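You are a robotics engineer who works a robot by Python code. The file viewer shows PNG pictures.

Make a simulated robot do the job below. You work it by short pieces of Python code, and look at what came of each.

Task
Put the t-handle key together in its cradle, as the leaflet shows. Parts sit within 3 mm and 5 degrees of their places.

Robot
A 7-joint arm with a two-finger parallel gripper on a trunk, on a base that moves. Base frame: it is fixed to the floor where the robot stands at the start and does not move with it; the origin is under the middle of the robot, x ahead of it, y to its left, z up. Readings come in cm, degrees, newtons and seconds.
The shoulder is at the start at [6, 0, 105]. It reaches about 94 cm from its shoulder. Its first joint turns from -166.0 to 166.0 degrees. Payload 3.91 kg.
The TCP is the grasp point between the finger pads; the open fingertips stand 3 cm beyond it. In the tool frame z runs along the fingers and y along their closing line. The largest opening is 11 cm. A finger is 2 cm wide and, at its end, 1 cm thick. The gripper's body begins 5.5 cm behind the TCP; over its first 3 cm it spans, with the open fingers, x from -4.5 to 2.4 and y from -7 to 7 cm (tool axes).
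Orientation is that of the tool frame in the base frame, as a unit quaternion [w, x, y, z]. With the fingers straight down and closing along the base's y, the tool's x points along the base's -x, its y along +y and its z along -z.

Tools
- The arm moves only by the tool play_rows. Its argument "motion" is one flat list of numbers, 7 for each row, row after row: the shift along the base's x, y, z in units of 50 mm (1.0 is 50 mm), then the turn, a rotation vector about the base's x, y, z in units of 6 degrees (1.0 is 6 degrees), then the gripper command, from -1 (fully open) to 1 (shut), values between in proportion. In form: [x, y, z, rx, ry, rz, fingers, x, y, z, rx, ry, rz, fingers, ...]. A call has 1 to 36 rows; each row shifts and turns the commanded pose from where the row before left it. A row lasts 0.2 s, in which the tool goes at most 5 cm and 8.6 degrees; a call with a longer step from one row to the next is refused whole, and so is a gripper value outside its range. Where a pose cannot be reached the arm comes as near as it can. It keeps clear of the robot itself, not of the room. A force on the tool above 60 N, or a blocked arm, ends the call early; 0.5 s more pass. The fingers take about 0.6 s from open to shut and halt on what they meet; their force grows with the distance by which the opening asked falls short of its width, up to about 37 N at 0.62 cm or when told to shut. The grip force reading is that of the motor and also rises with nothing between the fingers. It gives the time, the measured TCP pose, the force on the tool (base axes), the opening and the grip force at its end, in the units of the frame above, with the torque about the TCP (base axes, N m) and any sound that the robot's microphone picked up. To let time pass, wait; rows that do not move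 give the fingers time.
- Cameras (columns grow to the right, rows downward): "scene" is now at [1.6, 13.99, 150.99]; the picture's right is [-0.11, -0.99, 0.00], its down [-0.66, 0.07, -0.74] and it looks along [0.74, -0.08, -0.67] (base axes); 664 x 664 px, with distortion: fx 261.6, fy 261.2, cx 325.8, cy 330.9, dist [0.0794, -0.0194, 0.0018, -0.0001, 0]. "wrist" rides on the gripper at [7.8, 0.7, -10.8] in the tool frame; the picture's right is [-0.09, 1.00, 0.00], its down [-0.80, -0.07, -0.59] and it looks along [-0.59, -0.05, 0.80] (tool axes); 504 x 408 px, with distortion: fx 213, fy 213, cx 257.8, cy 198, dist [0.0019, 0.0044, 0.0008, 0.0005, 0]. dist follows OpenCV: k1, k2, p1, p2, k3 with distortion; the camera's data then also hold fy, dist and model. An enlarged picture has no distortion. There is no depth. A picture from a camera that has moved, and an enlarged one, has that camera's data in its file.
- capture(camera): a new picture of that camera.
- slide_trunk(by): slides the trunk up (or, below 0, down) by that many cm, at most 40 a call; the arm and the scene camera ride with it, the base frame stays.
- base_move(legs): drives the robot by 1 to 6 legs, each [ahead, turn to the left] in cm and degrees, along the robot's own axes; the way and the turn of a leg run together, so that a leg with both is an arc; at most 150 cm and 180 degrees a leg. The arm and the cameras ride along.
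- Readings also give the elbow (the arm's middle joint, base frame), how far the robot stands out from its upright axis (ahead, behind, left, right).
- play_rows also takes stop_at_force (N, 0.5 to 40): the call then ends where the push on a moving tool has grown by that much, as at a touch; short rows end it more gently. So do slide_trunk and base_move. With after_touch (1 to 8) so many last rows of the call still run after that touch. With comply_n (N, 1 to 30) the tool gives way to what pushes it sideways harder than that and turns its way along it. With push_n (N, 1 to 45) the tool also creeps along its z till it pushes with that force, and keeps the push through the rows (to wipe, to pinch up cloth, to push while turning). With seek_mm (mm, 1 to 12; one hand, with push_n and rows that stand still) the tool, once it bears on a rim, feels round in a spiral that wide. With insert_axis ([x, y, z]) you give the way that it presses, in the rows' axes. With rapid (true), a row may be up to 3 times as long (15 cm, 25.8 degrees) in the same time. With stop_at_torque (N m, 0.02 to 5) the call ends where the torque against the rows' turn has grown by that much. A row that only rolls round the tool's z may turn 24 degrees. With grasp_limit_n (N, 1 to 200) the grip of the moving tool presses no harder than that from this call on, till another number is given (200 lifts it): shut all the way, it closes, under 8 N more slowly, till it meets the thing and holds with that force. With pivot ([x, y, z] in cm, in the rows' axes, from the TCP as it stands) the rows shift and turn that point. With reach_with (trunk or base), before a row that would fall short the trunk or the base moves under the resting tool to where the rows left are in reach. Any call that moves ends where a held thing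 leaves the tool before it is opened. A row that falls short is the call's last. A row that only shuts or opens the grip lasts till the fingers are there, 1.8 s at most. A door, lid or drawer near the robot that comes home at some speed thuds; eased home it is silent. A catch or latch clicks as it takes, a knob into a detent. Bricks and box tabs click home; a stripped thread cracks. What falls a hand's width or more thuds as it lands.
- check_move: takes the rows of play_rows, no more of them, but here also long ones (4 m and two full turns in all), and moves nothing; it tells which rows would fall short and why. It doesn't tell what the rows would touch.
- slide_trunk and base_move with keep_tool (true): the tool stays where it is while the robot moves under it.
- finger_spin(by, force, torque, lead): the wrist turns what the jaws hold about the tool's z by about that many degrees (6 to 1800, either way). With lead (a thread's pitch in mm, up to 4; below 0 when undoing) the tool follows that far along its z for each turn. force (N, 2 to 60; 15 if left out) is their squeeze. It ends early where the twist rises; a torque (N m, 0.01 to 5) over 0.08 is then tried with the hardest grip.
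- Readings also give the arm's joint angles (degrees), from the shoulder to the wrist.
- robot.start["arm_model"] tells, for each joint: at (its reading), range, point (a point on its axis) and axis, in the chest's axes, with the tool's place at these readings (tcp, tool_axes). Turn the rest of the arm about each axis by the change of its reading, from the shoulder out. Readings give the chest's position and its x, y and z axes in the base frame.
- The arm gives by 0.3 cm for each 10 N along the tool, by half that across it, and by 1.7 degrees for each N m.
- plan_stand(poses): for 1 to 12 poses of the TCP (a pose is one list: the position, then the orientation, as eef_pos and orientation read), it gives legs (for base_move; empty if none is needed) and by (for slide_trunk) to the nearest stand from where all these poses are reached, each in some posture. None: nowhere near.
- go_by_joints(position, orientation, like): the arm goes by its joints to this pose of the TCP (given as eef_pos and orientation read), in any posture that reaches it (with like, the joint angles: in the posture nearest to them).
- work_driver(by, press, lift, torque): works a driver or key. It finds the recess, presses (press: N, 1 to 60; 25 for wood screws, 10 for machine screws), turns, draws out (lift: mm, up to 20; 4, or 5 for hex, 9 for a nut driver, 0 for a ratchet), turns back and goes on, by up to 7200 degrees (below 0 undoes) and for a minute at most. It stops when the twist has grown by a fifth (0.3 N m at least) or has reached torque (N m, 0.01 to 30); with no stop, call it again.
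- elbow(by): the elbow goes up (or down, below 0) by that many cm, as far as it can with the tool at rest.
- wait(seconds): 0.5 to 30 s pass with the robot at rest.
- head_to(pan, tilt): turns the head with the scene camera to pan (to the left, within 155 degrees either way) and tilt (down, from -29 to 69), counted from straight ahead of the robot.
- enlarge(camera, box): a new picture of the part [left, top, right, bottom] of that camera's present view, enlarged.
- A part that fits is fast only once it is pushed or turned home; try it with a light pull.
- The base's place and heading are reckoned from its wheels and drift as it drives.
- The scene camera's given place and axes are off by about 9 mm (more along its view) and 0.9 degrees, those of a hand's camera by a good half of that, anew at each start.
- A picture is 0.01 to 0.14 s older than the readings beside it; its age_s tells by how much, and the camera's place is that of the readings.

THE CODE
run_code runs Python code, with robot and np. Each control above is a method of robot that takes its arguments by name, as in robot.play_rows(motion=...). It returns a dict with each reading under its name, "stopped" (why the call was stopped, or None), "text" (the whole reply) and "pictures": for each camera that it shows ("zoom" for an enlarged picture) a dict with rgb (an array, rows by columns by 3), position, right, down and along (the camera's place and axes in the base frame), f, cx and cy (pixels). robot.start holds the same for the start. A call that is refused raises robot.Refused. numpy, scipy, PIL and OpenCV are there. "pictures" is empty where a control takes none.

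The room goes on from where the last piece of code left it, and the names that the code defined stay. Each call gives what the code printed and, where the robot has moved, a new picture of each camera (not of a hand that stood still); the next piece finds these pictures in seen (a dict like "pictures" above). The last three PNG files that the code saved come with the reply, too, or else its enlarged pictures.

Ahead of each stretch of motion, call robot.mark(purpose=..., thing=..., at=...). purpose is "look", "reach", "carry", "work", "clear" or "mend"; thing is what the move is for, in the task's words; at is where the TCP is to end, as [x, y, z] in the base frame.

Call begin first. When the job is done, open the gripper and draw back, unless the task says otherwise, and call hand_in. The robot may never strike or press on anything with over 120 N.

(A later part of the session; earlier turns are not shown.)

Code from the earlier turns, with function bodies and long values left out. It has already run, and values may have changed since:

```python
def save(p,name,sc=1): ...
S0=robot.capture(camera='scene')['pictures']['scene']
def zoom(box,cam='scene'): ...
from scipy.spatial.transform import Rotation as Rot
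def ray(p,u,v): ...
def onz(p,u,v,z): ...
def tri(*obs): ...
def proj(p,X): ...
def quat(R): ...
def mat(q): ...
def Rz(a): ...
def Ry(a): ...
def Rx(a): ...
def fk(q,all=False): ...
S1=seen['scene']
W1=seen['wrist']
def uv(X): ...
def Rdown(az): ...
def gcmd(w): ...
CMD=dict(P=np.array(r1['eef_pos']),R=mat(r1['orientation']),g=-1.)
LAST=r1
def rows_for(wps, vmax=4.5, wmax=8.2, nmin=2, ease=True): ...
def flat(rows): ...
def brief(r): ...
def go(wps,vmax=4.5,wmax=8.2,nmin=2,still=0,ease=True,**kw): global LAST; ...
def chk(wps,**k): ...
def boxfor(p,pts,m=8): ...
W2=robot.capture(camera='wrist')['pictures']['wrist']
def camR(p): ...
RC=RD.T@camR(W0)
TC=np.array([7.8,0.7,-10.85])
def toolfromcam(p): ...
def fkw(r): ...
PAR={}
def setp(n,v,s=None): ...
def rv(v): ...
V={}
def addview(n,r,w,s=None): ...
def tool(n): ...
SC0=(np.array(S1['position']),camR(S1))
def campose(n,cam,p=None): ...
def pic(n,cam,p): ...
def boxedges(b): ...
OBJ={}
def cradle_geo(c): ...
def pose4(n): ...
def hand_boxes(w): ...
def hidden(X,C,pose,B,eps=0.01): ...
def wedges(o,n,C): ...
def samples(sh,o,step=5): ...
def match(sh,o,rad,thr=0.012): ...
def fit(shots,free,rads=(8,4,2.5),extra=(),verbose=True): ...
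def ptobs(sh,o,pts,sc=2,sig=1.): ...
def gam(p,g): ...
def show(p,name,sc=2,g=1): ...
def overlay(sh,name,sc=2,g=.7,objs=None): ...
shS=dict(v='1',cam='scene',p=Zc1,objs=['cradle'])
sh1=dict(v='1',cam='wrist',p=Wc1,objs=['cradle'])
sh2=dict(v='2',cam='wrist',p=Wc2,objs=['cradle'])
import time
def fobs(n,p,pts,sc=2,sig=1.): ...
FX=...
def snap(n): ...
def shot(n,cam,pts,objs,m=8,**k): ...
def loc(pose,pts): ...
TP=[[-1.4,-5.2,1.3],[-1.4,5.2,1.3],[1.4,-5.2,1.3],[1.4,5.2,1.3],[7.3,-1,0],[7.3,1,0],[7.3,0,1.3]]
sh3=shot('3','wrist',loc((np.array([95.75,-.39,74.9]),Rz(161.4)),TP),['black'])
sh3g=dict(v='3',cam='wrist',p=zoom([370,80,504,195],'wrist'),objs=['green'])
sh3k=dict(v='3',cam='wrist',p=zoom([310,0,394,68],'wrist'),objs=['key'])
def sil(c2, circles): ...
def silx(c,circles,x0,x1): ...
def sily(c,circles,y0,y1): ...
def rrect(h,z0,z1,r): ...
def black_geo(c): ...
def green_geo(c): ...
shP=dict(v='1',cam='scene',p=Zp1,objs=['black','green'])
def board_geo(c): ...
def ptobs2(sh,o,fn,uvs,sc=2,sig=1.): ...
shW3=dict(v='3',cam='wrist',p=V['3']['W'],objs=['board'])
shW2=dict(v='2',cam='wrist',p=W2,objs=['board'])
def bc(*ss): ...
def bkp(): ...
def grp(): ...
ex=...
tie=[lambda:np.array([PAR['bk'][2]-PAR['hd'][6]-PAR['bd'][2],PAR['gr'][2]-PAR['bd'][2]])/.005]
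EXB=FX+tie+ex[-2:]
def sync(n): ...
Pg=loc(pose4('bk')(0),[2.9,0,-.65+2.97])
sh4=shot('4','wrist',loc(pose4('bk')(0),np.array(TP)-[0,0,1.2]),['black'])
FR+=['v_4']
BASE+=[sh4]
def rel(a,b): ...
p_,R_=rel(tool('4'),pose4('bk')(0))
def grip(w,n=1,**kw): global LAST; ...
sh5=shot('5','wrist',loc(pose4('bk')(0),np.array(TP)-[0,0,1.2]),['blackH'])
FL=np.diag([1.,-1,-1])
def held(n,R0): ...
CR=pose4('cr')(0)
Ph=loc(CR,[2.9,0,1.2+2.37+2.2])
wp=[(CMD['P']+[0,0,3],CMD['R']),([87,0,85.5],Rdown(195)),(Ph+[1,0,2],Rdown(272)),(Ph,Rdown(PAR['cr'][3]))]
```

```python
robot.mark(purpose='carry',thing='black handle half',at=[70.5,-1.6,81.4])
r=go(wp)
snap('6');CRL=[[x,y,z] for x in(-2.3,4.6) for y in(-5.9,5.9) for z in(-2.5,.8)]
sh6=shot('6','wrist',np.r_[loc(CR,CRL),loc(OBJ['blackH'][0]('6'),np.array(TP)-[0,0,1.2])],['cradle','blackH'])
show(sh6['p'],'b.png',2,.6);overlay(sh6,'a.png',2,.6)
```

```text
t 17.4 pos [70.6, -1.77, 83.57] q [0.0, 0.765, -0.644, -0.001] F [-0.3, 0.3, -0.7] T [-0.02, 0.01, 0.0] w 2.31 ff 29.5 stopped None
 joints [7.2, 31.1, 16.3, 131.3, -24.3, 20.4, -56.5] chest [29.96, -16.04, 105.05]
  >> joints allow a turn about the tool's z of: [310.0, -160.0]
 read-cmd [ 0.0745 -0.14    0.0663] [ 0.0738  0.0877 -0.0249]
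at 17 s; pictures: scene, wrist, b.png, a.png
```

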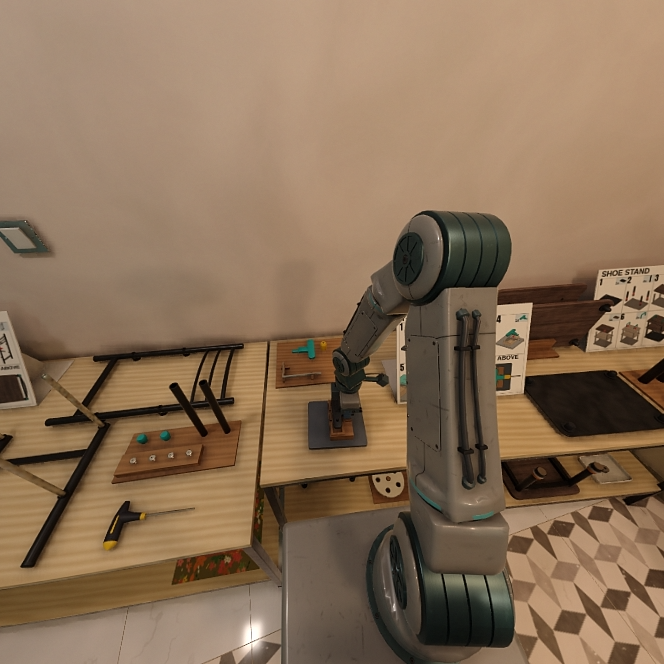

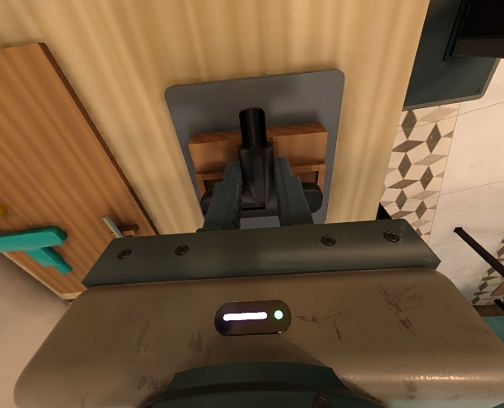

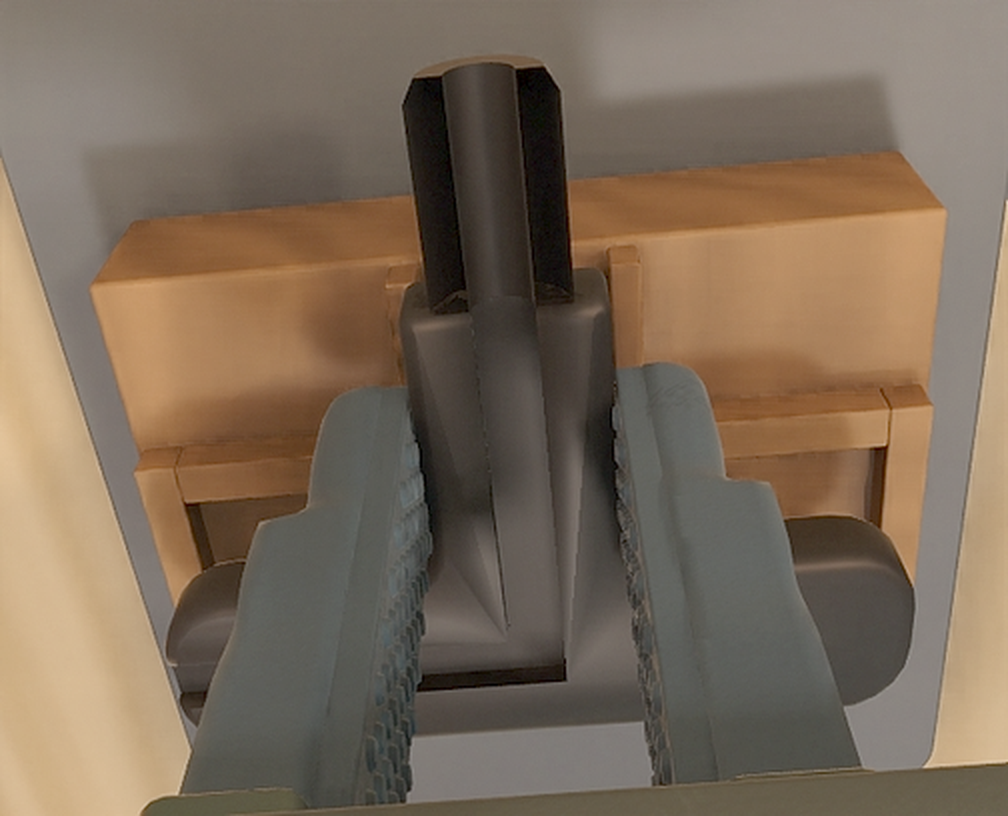

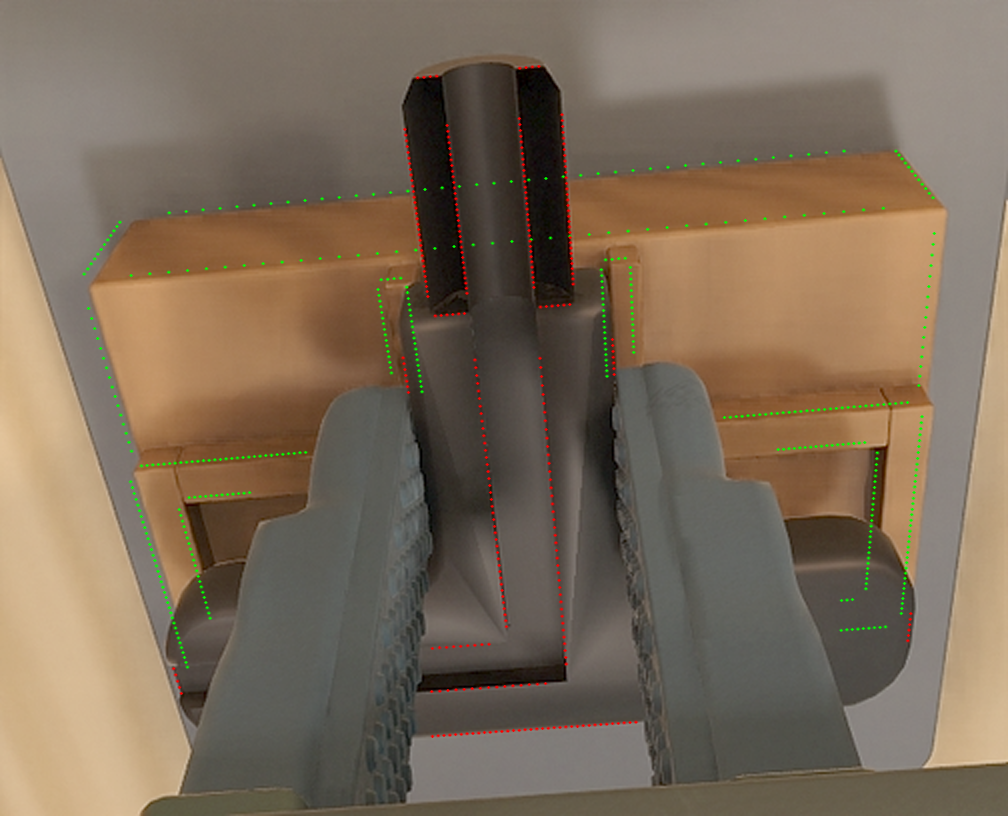

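```python
import inspect
BIG={}
BKB=[(-1.35,1.35,-5.05,5.05,-1.22,.03),(0,5.03,-1.24,1.24,-1.22,.03),(0,7.55,-.84,.84,-.84,.03),(-.5,.5,-3.5,-2.5,0,.9)]
GRB=[(-1.35,1.35,-5.05,5.05,-.03,1.22),(0,5.03,-1.24,1.24,-.03,1.22),(0,7.55,-.84,.84,-.03,.84)]
for k in('black','blackH','blackC'): BIG[k]=BKB
for k in('green','greenH','greenC'): BIG[k]=GRB
def samples(sh,o,step=5):
    n,cam,p=sh['v'],sh['cam'],sh['p'];q=pic(n,cam,p);C=q['position'];E=wedges(o,n,C);I=[];S=[]
    for i,e in enumerate(E):
        if i in sh.get('skip',{}).get(o,()): continue
        if ((e-C)@q['along']).min()<1: continue
        a=proj(q,e);L=np.linalg.norm(a[1]-a[0])
        if L<1: continue
        k=int(min(max(1,L//step),40));I+=[i]*k;S+=list((np.arange(k)+.5)/k*0.9+.05)
    I=np.array(I);S=np.array(S);X=E[I,0]+(E[I,1]-E[I,0])*S[:,None]
    ok=~hidden(X,C,tool(n),hand_boxes(V[n]['w'])+([(2,10,-1.5,2.5,-14,-9),(-5,5,-5,5,-25,-10)] if cam=='scene' else []))
    for o2 in sh['objs']+sh.get('occ',[]):
        ps=OBJ[o2][0](n);ok&=~hidden(X,C,ps,BIG[o2] if (o2!=o and o2 in BIG and not (o.startswith('key') and o2=='blackC')) else OBJ[o2][1]((C-ps[0])@ps[1])[1])
    U=proj(q,X);h,w=p['rgb'].shape[:2];ok&=(U[:,0]>4)&(U[:,0]<w-5)&(U[:,1]>4)&(U[:,1]<h-5)
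    for m in sh.get('mask',[]): ok&=~((U[:,0]>m[0])&(U[:,0]<m[2])&(U[:,1]>m[1])&(U[:,1]<m[3]))
    T=proj(q,X+(E[I,1]-E[I,0])*.01)-U;T/=np.linalg.norm(T,axis=1)[:,None]
    return I[ok],S[ok],U[ok],np.c_[-T[ok,1],T[ok,0]]
sh6s=shot('6','scene',np.r_[loc(CR,CRL),loc(OBJ['blackH'][0]('6'),np.array(TP)-[0,0,1.2])],['cradle','blackH'],m=15)
fit([sh6],['v_6'],rads=(8,4,3));FR+=['v_6','bkH'];BASE+=[sh6,sh6s]
fit(BASE,FR,rads=(3,2),extra=EXB)
def prel(a,b,n):
    p,R=rel(OBJ[a][0](n),OBJ[b][0](n));print(b,'in',a,p,np.degrees(Rot.from_matrix(R).as_rotvec()))
prel('cradle','blackH','6')
overlay(sh6,'a.png',2,.6);overlay(sh6s,'b.png',1.5,.6)
```

```text
6 wrist cradle 216 med 0.24
  6 wrist blackH 207 med 0.25
v_6 [ 0.124 -0.018 -0.056 -0.069 -0.028 -0.008] +- [0.011 0.01  0.011 0.082 0.083 0.05 ]
  1 scene cradle 502 med 0.25
  1 wrist cradle 367 med 0.09
  2 wrist cradle 434 med 0.22
  3 wrist black 291 med 0.23
  3 wrist green 163 med 0.03
  1 scene black 136 med 0.02
  1 scene green 57 med 0.21
  1 scene board 197 med 0.24
  3 wrist board 56 med 0.23
  4 wrist black 265 med 0.24
  6 wrist cradle 216 med 0.22
  6 wrist blackH 208 med 0.25
  6 scene cradle 395 med 0.40
  6 scene blackH 50 med 0.18
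cr [ 69.958   1.216  77.854 -80.126] +- [0.043 0.037 0.097 0.083]
crd [1.378 5.074 0.586 0.736 1.282 0.381 2.622 4.405 2.011 1.193 2.184 4.487 5.787 2.494] +- [0.004 0.011 0.003 0.008 0.007 0.008 0.014 0.016 0.008 0.01  0.006 0.01  0.012 0.013]
he [ 0.053 -0.107 -0.439 -0.395  0.288  0.026] +- [0.045 0.026 0.086 0.073 0.086 0.077]
sc [ 0.682  1.348 -0.697  0.25   0.449 -0.715] +- [0.127 0.122 0.173 0.064 0.084 0.084]
v_1 [ 0.037 -0.009  0.049  0.057 -0.018  0.01 ] +- [0.051 0.052 0.05  0.076 0.078 0.063]
v_2 [-0.01   0.085  0.043  0.058  0.004  0.003] +- [0.038 0.036 0.037 0.088 0.08  0.062]
v_3 [-0.038 -0.021 -0.05  -0.009  0.005  0.031] +- [0.039 0.038 0.04  0.075 0.087 0.062]
fg [0.97  2.971 0.044] +- [0.009 0.058 0.022]
bd [94.769 10.01  74.632 13.004] +- [0.058 0.045 0.098 0.099]
bdd [10.963 16.002  0.697] +- [0.023 0.027 0.02 ]
bk [ 96.271  -0.074  75.839 163.112] +- [0.053 0.038 0.098 0.098]
gr [ 99.398  13.604  74.633 103.544] +- [0.065 0.051 0.099 0.119]
hd [1.307 4.972 1.204 4.982 7.487 0.799 1.207 0.368 0.259 0.3  ] +- [0.005 0.015 0.004 0.014 0.017 0.003 0.012 0.002 0.012 0.1  ]
colp [100.632   8.815  78.065   0.   ] +- [0.285 0.103 0.322 1.   ]
v_4 [ 0.015  0.012 -0.01  -0.004  0.001 -0.034] +- [0.039 0.038 0.041 0.092 0.093 0.072]
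v_6 [ 0.046  0.016 -0.011 -0.038 -0.036  0.001] +- [0.044 0.044 0.042 0.087 0.084 0.064]
bkH [-2.868 -0.008  2.328 -0.666  0.149 -0.01 ] +- [0.037 0.01  0.085 0.283 0.259 0.096]
blackH in cradle [0.061  0.0624 3.4099] [-0.7128 -0.0913 -0.0686]
at 17 s; pictures: a.png, b.png
```

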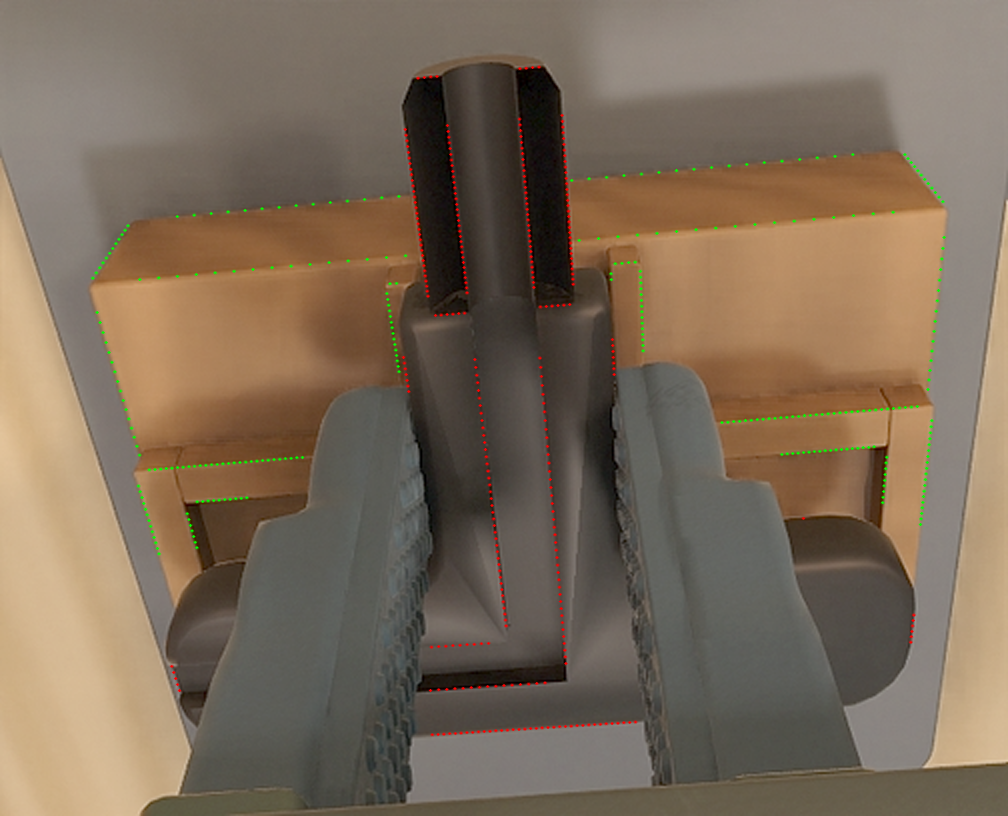

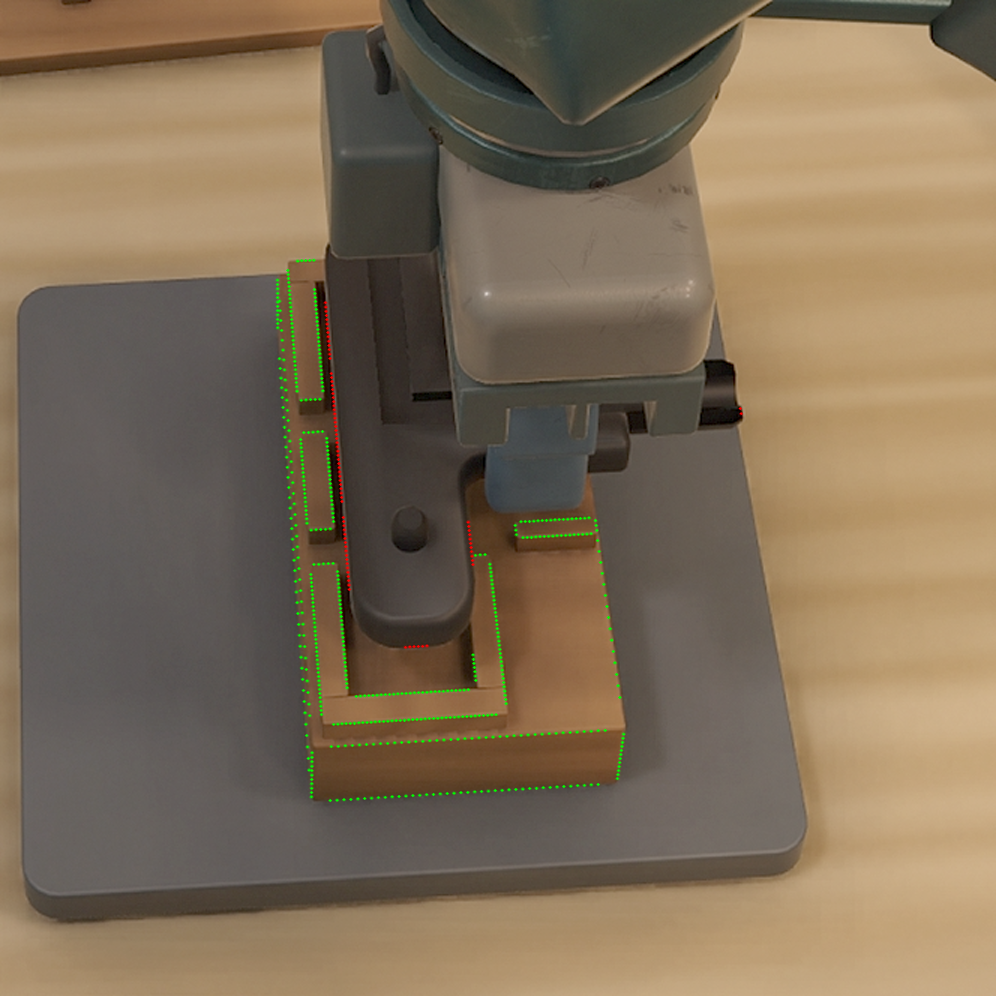

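```python
sync('6');CR=pose4('cr')(0)
def dc(x,y,z): return CR[1]@np.array([x,y,z],float)
P0=CMD['P'].copy();Rt=Rz(.07)@CMD['R']
r=go([(P0+dc(-.06,-.06,-.8),Rt),(P0+dc(-.06,-.06,-2.02),Rt)],vmax=.4,stop_at_force=4,still=2)
snap('7');sh7=shot('7','wrist',np.r_[loc(CR,CRL),loc(OBJ['blackH'][0]('7'),np.array(TP)-[0,0,1.2])],['cradle','blackH'])
fit([sh7],['v_7','bkH'],rads=(8,4,2));prel('cradle','blackH','7');overlay(sh7,'a.png',2,.6)
```

```text
true-cmd [-0.0136 -0.033   0.0848] [ 0.0482  0.0559 -0.0461]
t 19.6 pos [70.44, -1.47, 81.65] q [0.0, 0.764, -0.645, -0.001] F [0.1, -0.5, 0.9] T [-0.01, -0.02, -0.03] w 2.31 ff 29.1 stopped stopped in row 8: the force on the tool changed by as much as was asked; the commanded pose now lies on the row's line, as far along as the tool got
 joints [4.9, 33.8, 13.8, 131.1, -25.9, 17.5, -54.7] chest [29.95, -16.05, 105.04]
  >> joints allow a turn about the tool's z of: [320.0, -160.0]
  >> stopped in row 8: the force on the tool changed by as much as was asked; the commanded pose now lies on the row's line, as far along as the tool got
 read-cmd [-0.0024  0.1442  0.0815] [ 0.0255  0.0319 -0.2103]
  7 wrist cradle 208 med 0.22
  7 wrist blackH 186 med 0.25
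v_7 [ 0.009 -0.093  0.067 -0.001 -0.022  0.059] +- [0.009 0.007 0.009 0.081 0.08  0.049]
bkH [-2.859 -0.012  2.321 -0.886  0.208  0.011] +- [0.016 0.007 0.022 0.34  0.267 0.075]
blackH in cradle [-0.0277  0.0683  1.5696] [-0.9186 -0.1521 -0.1676]
at 20 s; pictures: scene, wrist, a.png
```

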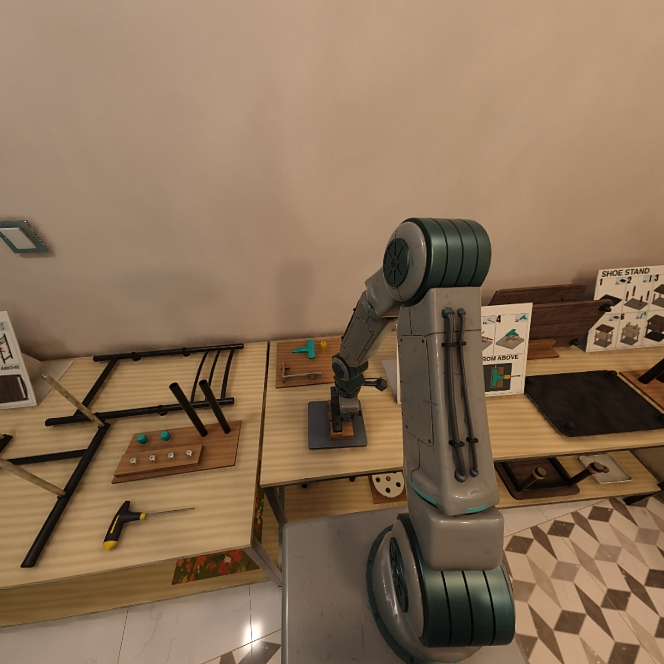

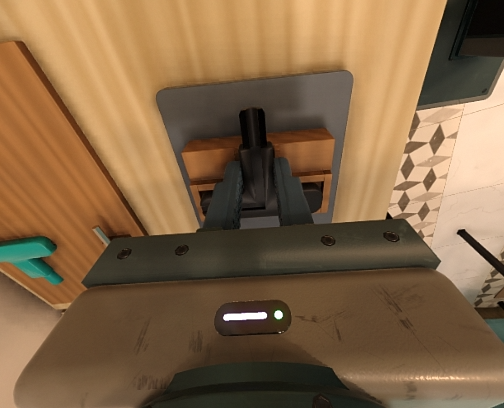

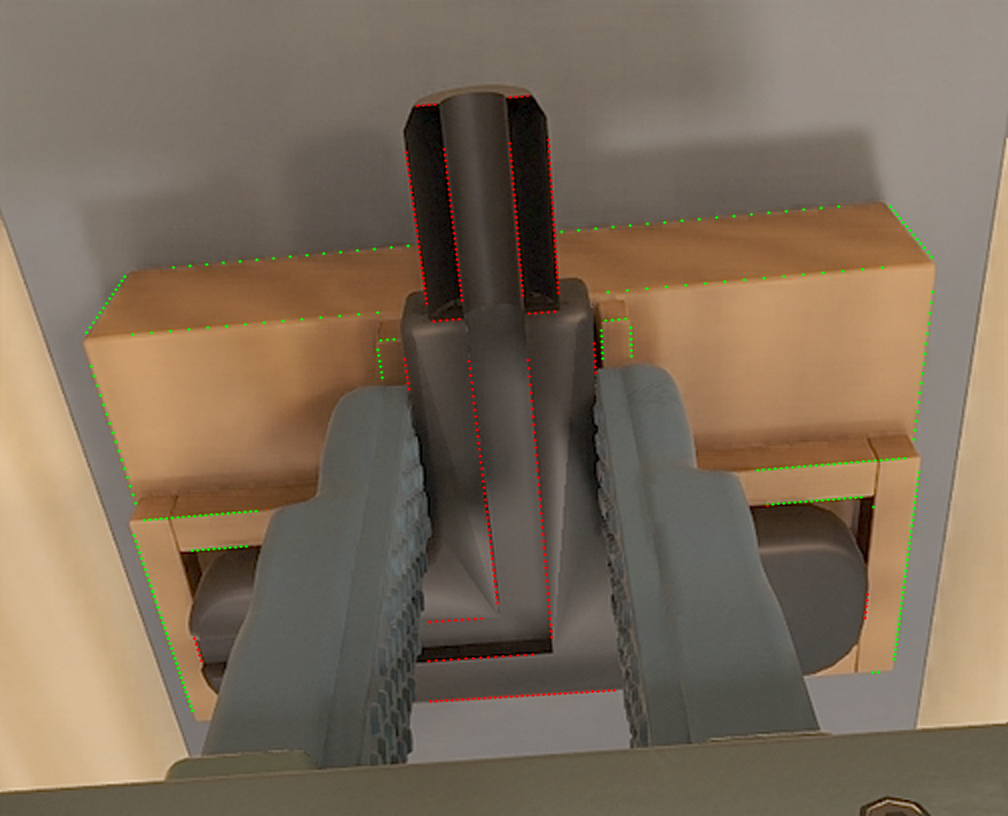

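```python
sync('7')
robot.mark(purpose='clear',thing='black handle half',at=[70.5,-1.5,86])
r=grip(3.3)
snap('8')
def pose6(n): return lambda v:(loc(pose4('cr')(0),PAR[n][:3]),Rz(PAR['cr'][3])@rv(PAR[n][3:]))
setp('bkC',[0,0,1.2,0,0,0],[.3,.3,.3,3,3,3]);OBJ['blackC']=(pose6('bkC'),black_geo)
ALLP=np.r_[loc(CR,CRL),loc(CR,np.array(TP))]
sh8=shot('8','wrist',ALLP,['cradle','blackC']);sh8s=shot('8','scene',ALLP,['cradle','blackC'],m=15)
fit([sh8,sh8s],['v_8','bkC'],rads=(8,4,2));overlay(sh8,'a.png',2,.6);show(sh8s['p'],'b.png',1.5,.6)
```

```text
true-cmd [ 0.053  -0.0968  0.0921] [-0.0259 -0.0465  0.0613]
t 20.1 pos [70.43, -1.46, 81.65] q [0.0, 0.765, -0.644, -0.001] F [0.0, 0.1, 0.7] T [0.02, -0.01, 0.03] w 3.32 ff 0.2 stopped None
 joints [4.9, 33.8, 13.8, 131.1, -25.9, 17.6, -54.7] chest [29.95, -16.05, 105.04]
  >> mean force: [-0.2, 0.49, 0.28]
  >> joints allow a turn about the tool's z of: [320.0, -160.0]
 read-cmd [-0.063   0.1068 -0.0921] [0.0259 0.0464 0.1002]
  8 wrist cradle 218 med 0.21
  8 wrist blackC 225 med 0.24
  8 scene cradle 358 med 0.50
  8 scene blackC 47 med 0.64
v_8 [ 0.007 -0.087  0.073  0.024 -0.055 -0.013] +- [0.008 0.007 0.009 0.078 0.075 0.047]
bkC [-0.004  0.061  1.308 -0.298 -0.382 -0.345] +- [0.007 0.007 0.013 0.385 0.221 0.08 ]
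at 20 s; pictures: scene, wrist, a.png, b.png
```

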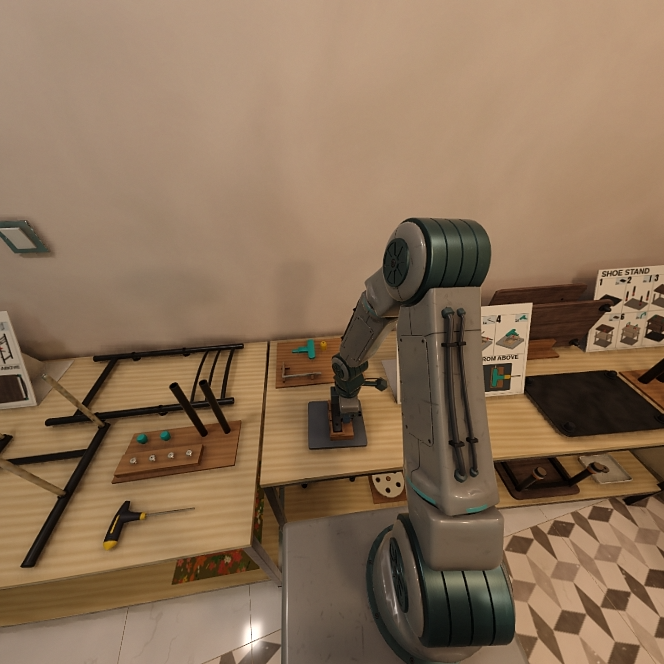

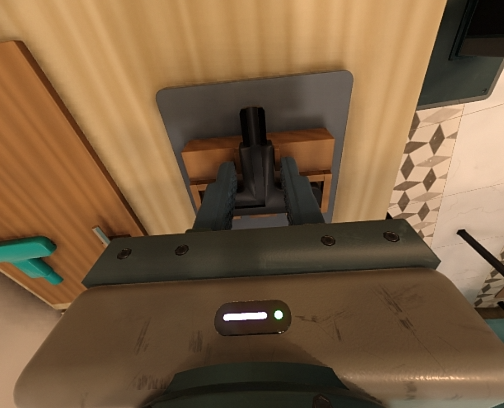

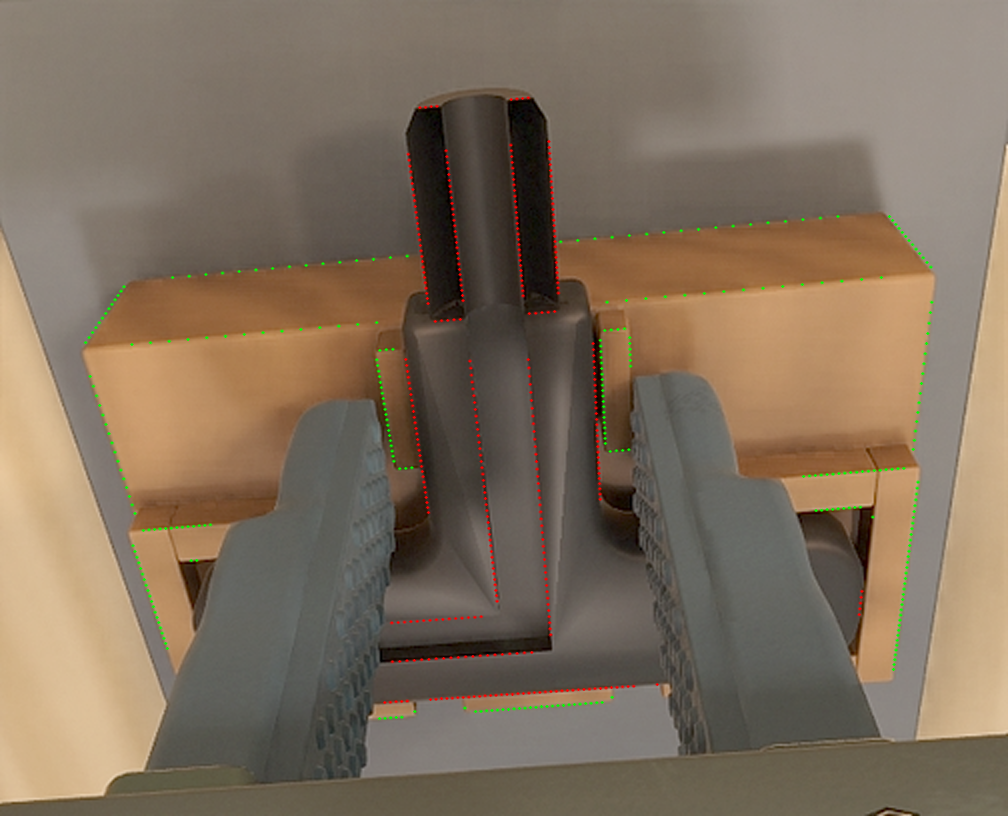

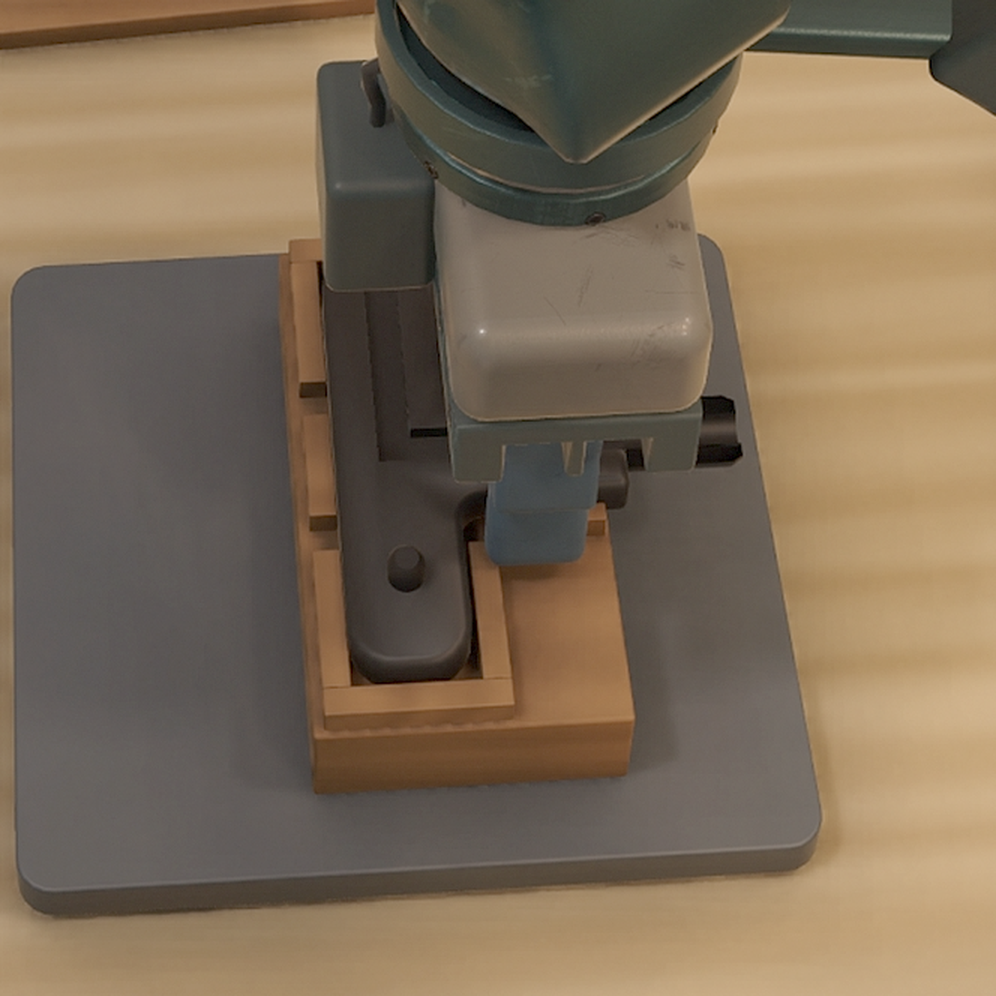

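```python
def campose(n,cam,p=None):
    if cam=='wrist':
        P,R=tool(n);h=PAR['he'];return P+R@(TC+h[:3]),R@rv(h[3:])@RC
    h=PAR['sc'];dz=0 if p is None else p['position'][2]-SC0[0][2];d=PAR.get('s_'+n,np.zeros(3))
    return SC0[0]+h[:3]+d+np.array([0,0,dz if abs(dz)>.15 else 0]),rv(h[3:])@SC0[1]
for n in('6','8'): setp('s_'+n,np.zeros(3),[.05,.05,.01])
def snap(n):
    w=robot.capture(camera='wrist')['pictures']['wrist'];addview(n,LAST,w);setp('s_'+n,np.zeros(3),[.05,.05,.01]);return w
tieB=lambda:np.array([(PAR['bkC'][2]-PAR['hd'][6])/.005,PAR['bkC'][3]/.05,PAR['bkC'][4]/.05])
FR+=['v_8','bkC','s_6','s_8'];BASE+=[sh8,sh8s];EXB+=[tieB]
t0=time.time();fit(BASE,FR,rads=(3,2),extra=EXB);print(time.time()-t0)
shK=dict(v='8',cam='scene',p=zoom([274,348,328,402]),objs=['key'])
show(shK['p'],'a.png',1.5,.7);show(sh3k['p'],'b.png',2,.8)
```

```text
1 scene cradle 510 med 0.23
  1 wrist cradle 367 med 0.20
  2 wrist cradle 434 med 0.22
  3 wrist black 292 med 0.23
  3 wrist green 162 med 0.06
  1 scene black 136 med 0.04
  1 scene green 57 med 0.24
  1 scene board 197 med 0.23
  3 wrist board 55 med 0.24
  4 wrist black 265 med 0.24
  6 wrist cradle 216 med 0.24
  6 wrist blackH 208 med 0.25
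  6 scene cradle 393 med 0.25
  6 scene blackH 50 med 0.18
  8 wrist cradle 220 med 0.23
  8 wrist blackC 226 med 0.25
  8 scene cradle 343 med 0.24
  8 scene blackC 47 med 0.46
cr [ 69.953   1.236  77.855 -80.169] +- [0.034 0.034 0.088 0.079]
crd [1.378 5.074 0.585 0.734 1.278 0.384 2.617 4.402 2.011 1.198 2.192 4.489 5.787 2.504] +- [0.003 0.01  0.003 0.006 0.006 0.007 0.012 0.012 0.007 0.009 0.006 0.009 0.011 0.011]
he [ 0.054 -0.096 -0.465 -0.372  0.326  0.048] +- [0.039 0.023 0.08  0.065 0.076 0.075]
sc [ 0.645  1.415 -0.694  0.209  0.431 -0.722] +- [0.114 0.109 0.157 0.057 0.073 0.08 ]
v_1 [ 0.039  0.005  0.052  0.076 -0.019  0.01 ] +- [0.05  0.051 0.05  0.073 0.075 0.061]
v_2 [-0.     0.102  0.028  0.076  0.006 -0.01 ] +- [0.036 0.035 0.033 0.088 0.078 0.058]
v_3 [-0.027 -0.018 -0.057 -0.022 -0.017  0.054] +- [0.038 0.038 0.04  0.072 0.086 0.06 ]
fg [0.971 2.969 0.051] +- [0.009 0.058 0.019]
bd [94.783 10.017 74.619 13.018] +- [0.053 0.043 0.093 0.095]
bdd [10.97  16.009  0.696] +- [0.022 0.026 0.02 ]
bk [ 96.278  -0.071  75.844 163.1  ] +- [0.049 0.036 0.092 0.096]
gr [ 99.406  13.615  74.618 103.507] +- [0.06  0.049 0.093 0.116]
hd [1.308 4.982 1.205 4.985 7.493 0.8   1.226 0.369 0.265 0.3  ] +- [0.004 0.013 0.004 0.012 0.016 0.002 0.01  0.002 0.011 0.1  ]
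colp [100.643   8.826  78.061  -0.   ] +- [0.284 0.102 0.32  1.   ]
v_4 [ 0.024  0.013 -0.015 -0.001  0.011 -0.023] +- [0.039 0.038 0.04  0.092 0.093 0.071]
v_6 [ 0.043  0.047 -0.028 -0.053 -0.012 -0.018] +- [0.035 0.035 0.034 0.085 0.082 0.061]
bkH [-2.876 -0.008  2.33  -0.743 -0.03   0.009] +- [0.033 0.01  0.08  0.274 0.225 0.093]
v_8 [ 0.003 -0.055  0.047 -0.003 -0.035 -0.008] +- [0.035 0.035 0.035 0.08  0.079 0.061]
bkC [-0.048  0.057  1.23  -0.004 -0.003 -0.231] +- [0.006 0.008 0.01  0.05  0.049 0.081]
s_6 [ 0.001  0.031 -0.001] +- [0.007 0.004 0.01 ]
s_8 [-0.028  0.02  -0.001] +- [0.007 0.004 0.01 ]
6.372424125671387
at 20 s; pictures: a.png, b.png
```

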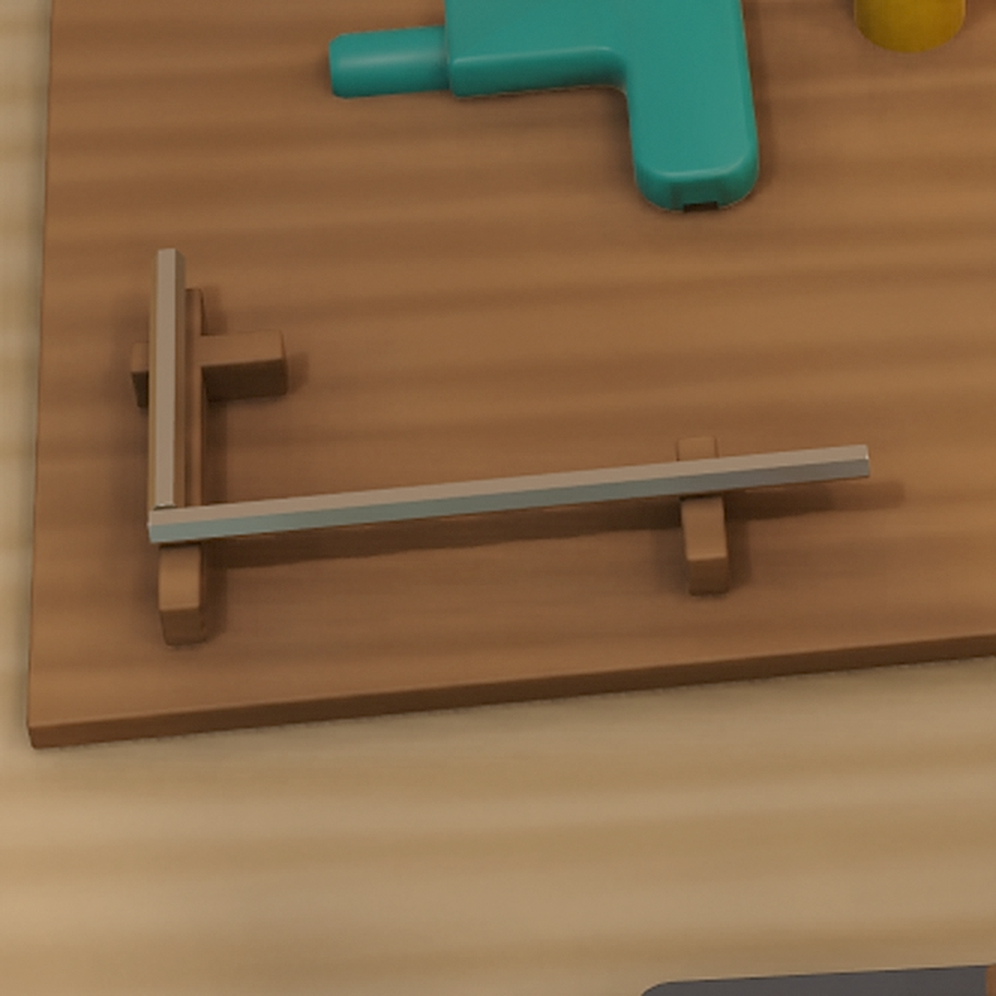

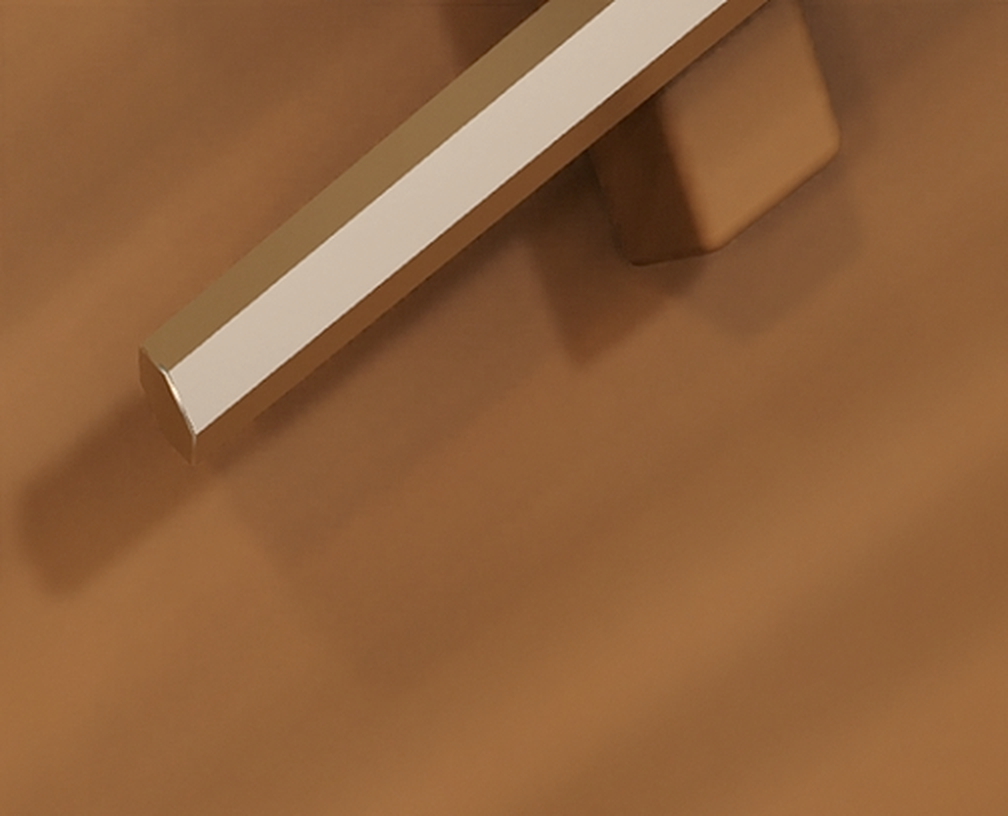

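```python
setp('kd',[.3,13.3,6.7,.3],[.1,1,1,.1])
def key_geo(c):
    h,L,S,e=PAR['kd'];rc=h/np.cos(np.pi/6);hx=[(rc*np.cos(t),rc*np.sin(t),0) for t in np.arange(6)*np.pi/3]
    E=[((.5,s*rc/2,h),(L,s*rc/2,h)) for s in(1,-1)]+[((s*rc/2,.5,h),(s*rc/2,S,h)) for s in(1,-1)]
    E+=silx(c,hx,.5,L)+sily(c,hx,.5,S)
    E+=[((L,-rc/2,h),(L,rc/2,h)),((-rc/2,S,h),(rc/2,S,h)),((-e,-rc/2,h),(-e,rc/2,h))]
    return E,[]
KB=[(-.4,13.6,-.38,.38,-.3,.3),(-.38,.38,0,7,-.3,.3)]
for k in('key','keyH','keyC'):BIG[k]=KB
setp('ky',[84.1,21,76.4,-77.2],[3,3,3,5]);OBJ['key']=(pose4('ky'),key_geo)
def kp(*ids):
    def f():
        h,L,S,e=PAR['kd'];q=h*.57735;D=dict(tn=(L,-q,h),tf=(L,q,h),sl=(-q,S,h),sr=(q,S,h),cn=(-e,-q,h),cf=(-e,q,h));return [D[i] for i in ids]
    return f
exk=[ptobs2(sh3k,'key',kp('tn','tf'),[(168,372),(196,434)]),ptobs2(shK,'key',kp('tn','tf','sl','sr','cn'),[(868,459),(866,445),(158,250),(176,249),(149,526)],1.5)]
fit([],['ky','kd'],rads=(0,),extra=exk)
fit([shK,sh3k],['ky','kd'],rads=(4,2),extra=exk)
overlay(shK,'a.png',1.5);overlay(sh3k,'b.png')
KY=pose4('ky')(0);zs=PAR['ky'][2]-PAR['kd'][0]
for u,v in[(710,250),(840,150)]: print((onz(pic('3','wrist',sh3k['p']),u/2,v/2,zs)-KY[0])@KY[1])
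for u,v in[(686,561),(728,558),(678,438),(716,436)]: print((onz(pic('8','scene',shK['p']),u/1.5,v/1.5,zs)-KY[0])@KY[1])
# tall things near the key: the tubes on the left table
for a,b in[((244,326),(203,383)),((222,332),(173,386))]: print('tube',tri((S0,*a),(S1,*b)))
```

```text
ky [ 84.269  21.127  76.099 -76.946] +- [0.039 0.038 0.038 0.177]
kd [ 0.302 13.447  6.771  0.303] +- [0.011 0.029 0.045 0.037]
  8 scene key 290 med 0.30
  3 wrist key 35 med 0.16
ky [ 84.265  21.149  76.129 -76.972] +- [0.01  0.007 0.009 0.048]
kd [ 0.301 13.48   6.756  0.287] +- [0.002 0.006 0.023 0.022]
[10.6158  1.2433 -0.3012]
[ 9.8801  1.252  -0.3012]
[ 9.8362 -1.7655 -0.3012]
[10.6372 -1.7886 -0.3012]
[ 9.898   1.2202 -0.3012]
[10.6386  1.1825 -0.3012]
tube (array([62.9692, 31.6048, 99.7132]), [0.094, 0.094])
tube (array([61.2336, 37.7017, 99.7144]), [0.14, 0.14])
at 20 s; pictures: a.png, b.png
```

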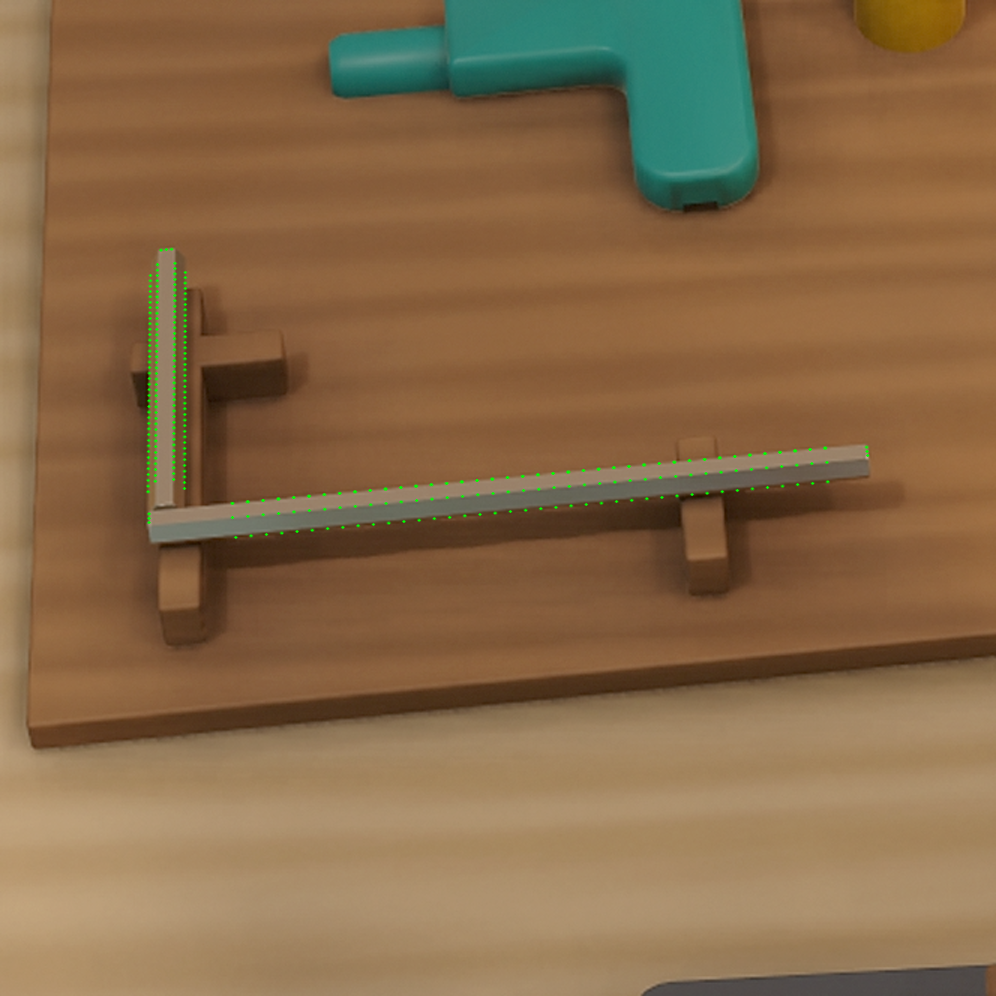

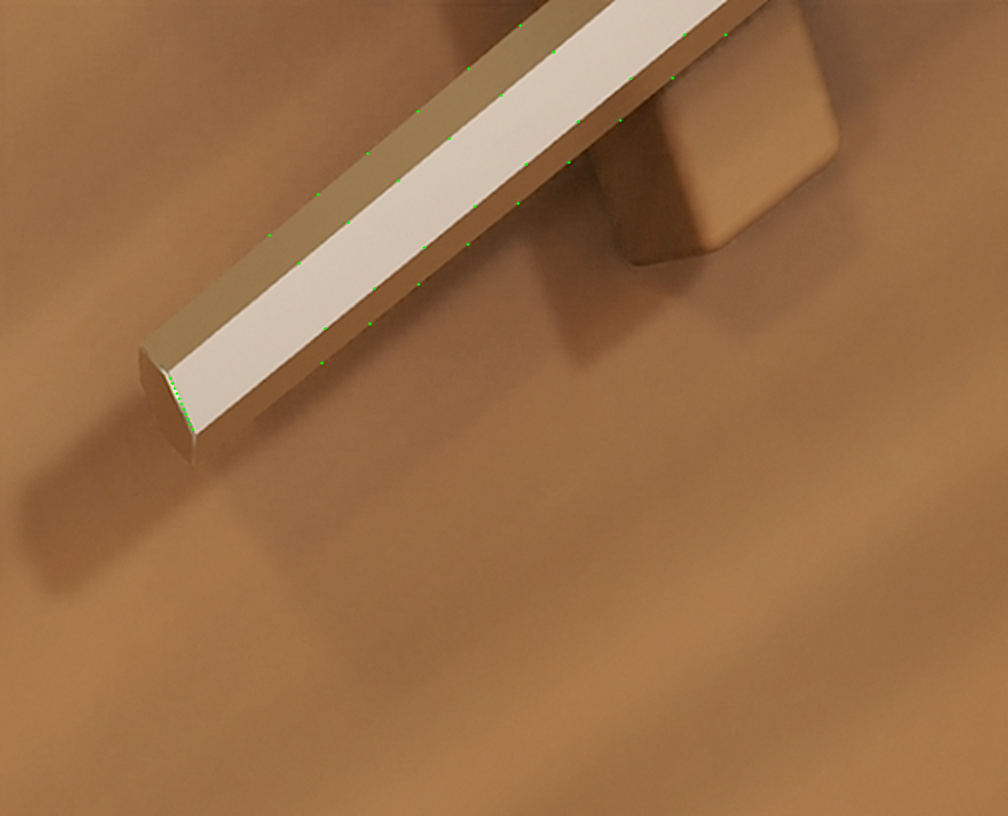

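```python
sync('8')
Pk=loc(KY,[8.68,0,2.3]);azk=PAR['ky'][3]+180;print(Pk)
robot.mark(purpose='reach',thing='hex key',at=[float(x) for x in Pk])
wp=[(CMD['P']+[0,0,3],Rdown(277),3.3),([75,2,87],Rdown(205),3),(Pk+[-1,-1,6.5],Rdown(azk+12),2.6),(Pk+[0,0,4],Rdown(azk),2.6)]
chk(wp);r=go(wp)
snap('9');KP=[[-.5,-.5,.3],[-.5,7,.3],[.5,7,.3],[13.7,.5,.3],[13.7,-.5,.3]]
sh9=shot('9','wrist',loc(KY,KP),['key'])
fit([sh9],['v_9'],rads=(6,3,2));overlay(sh9,'a.png')
```

```text
true-cmd [-0.0183  0.0412 -0.0216] [-0.0292  0.0146 -0.0068]
[86.2217 12.6922 78.4292]
24 rows every row is in reach
t 25.4 pos [86.32, 12.59, 82.4] q [0.0, 0.622, 0.783, -0.004] F [0.4, -0.5, 0.3] T [-0.01, -0.03, 0.02] w 2.73 ff 0.0 stopped None
 joints [-30.4, 52.4, -23.3, 88.7, 26.3, 44.8, 86.6] chest [29.94, -16.05, 105.05]
  >> joints allow a turn about the tool's z of: [110.0, -320.0]
 read-cmd [ 0.0983 -0.1022 -0.0292] [-0.3588  0.2853  0.0459]
  9 wrist key 324 med 0.21
v_9 [ 0.106  0.067 -0.075 -0.016 -0.029 -0.049] +- [0.011 0.011 0.043 0.096 0.098 0.042]
at 25 s; pictures: scene, wrist, a.png
```

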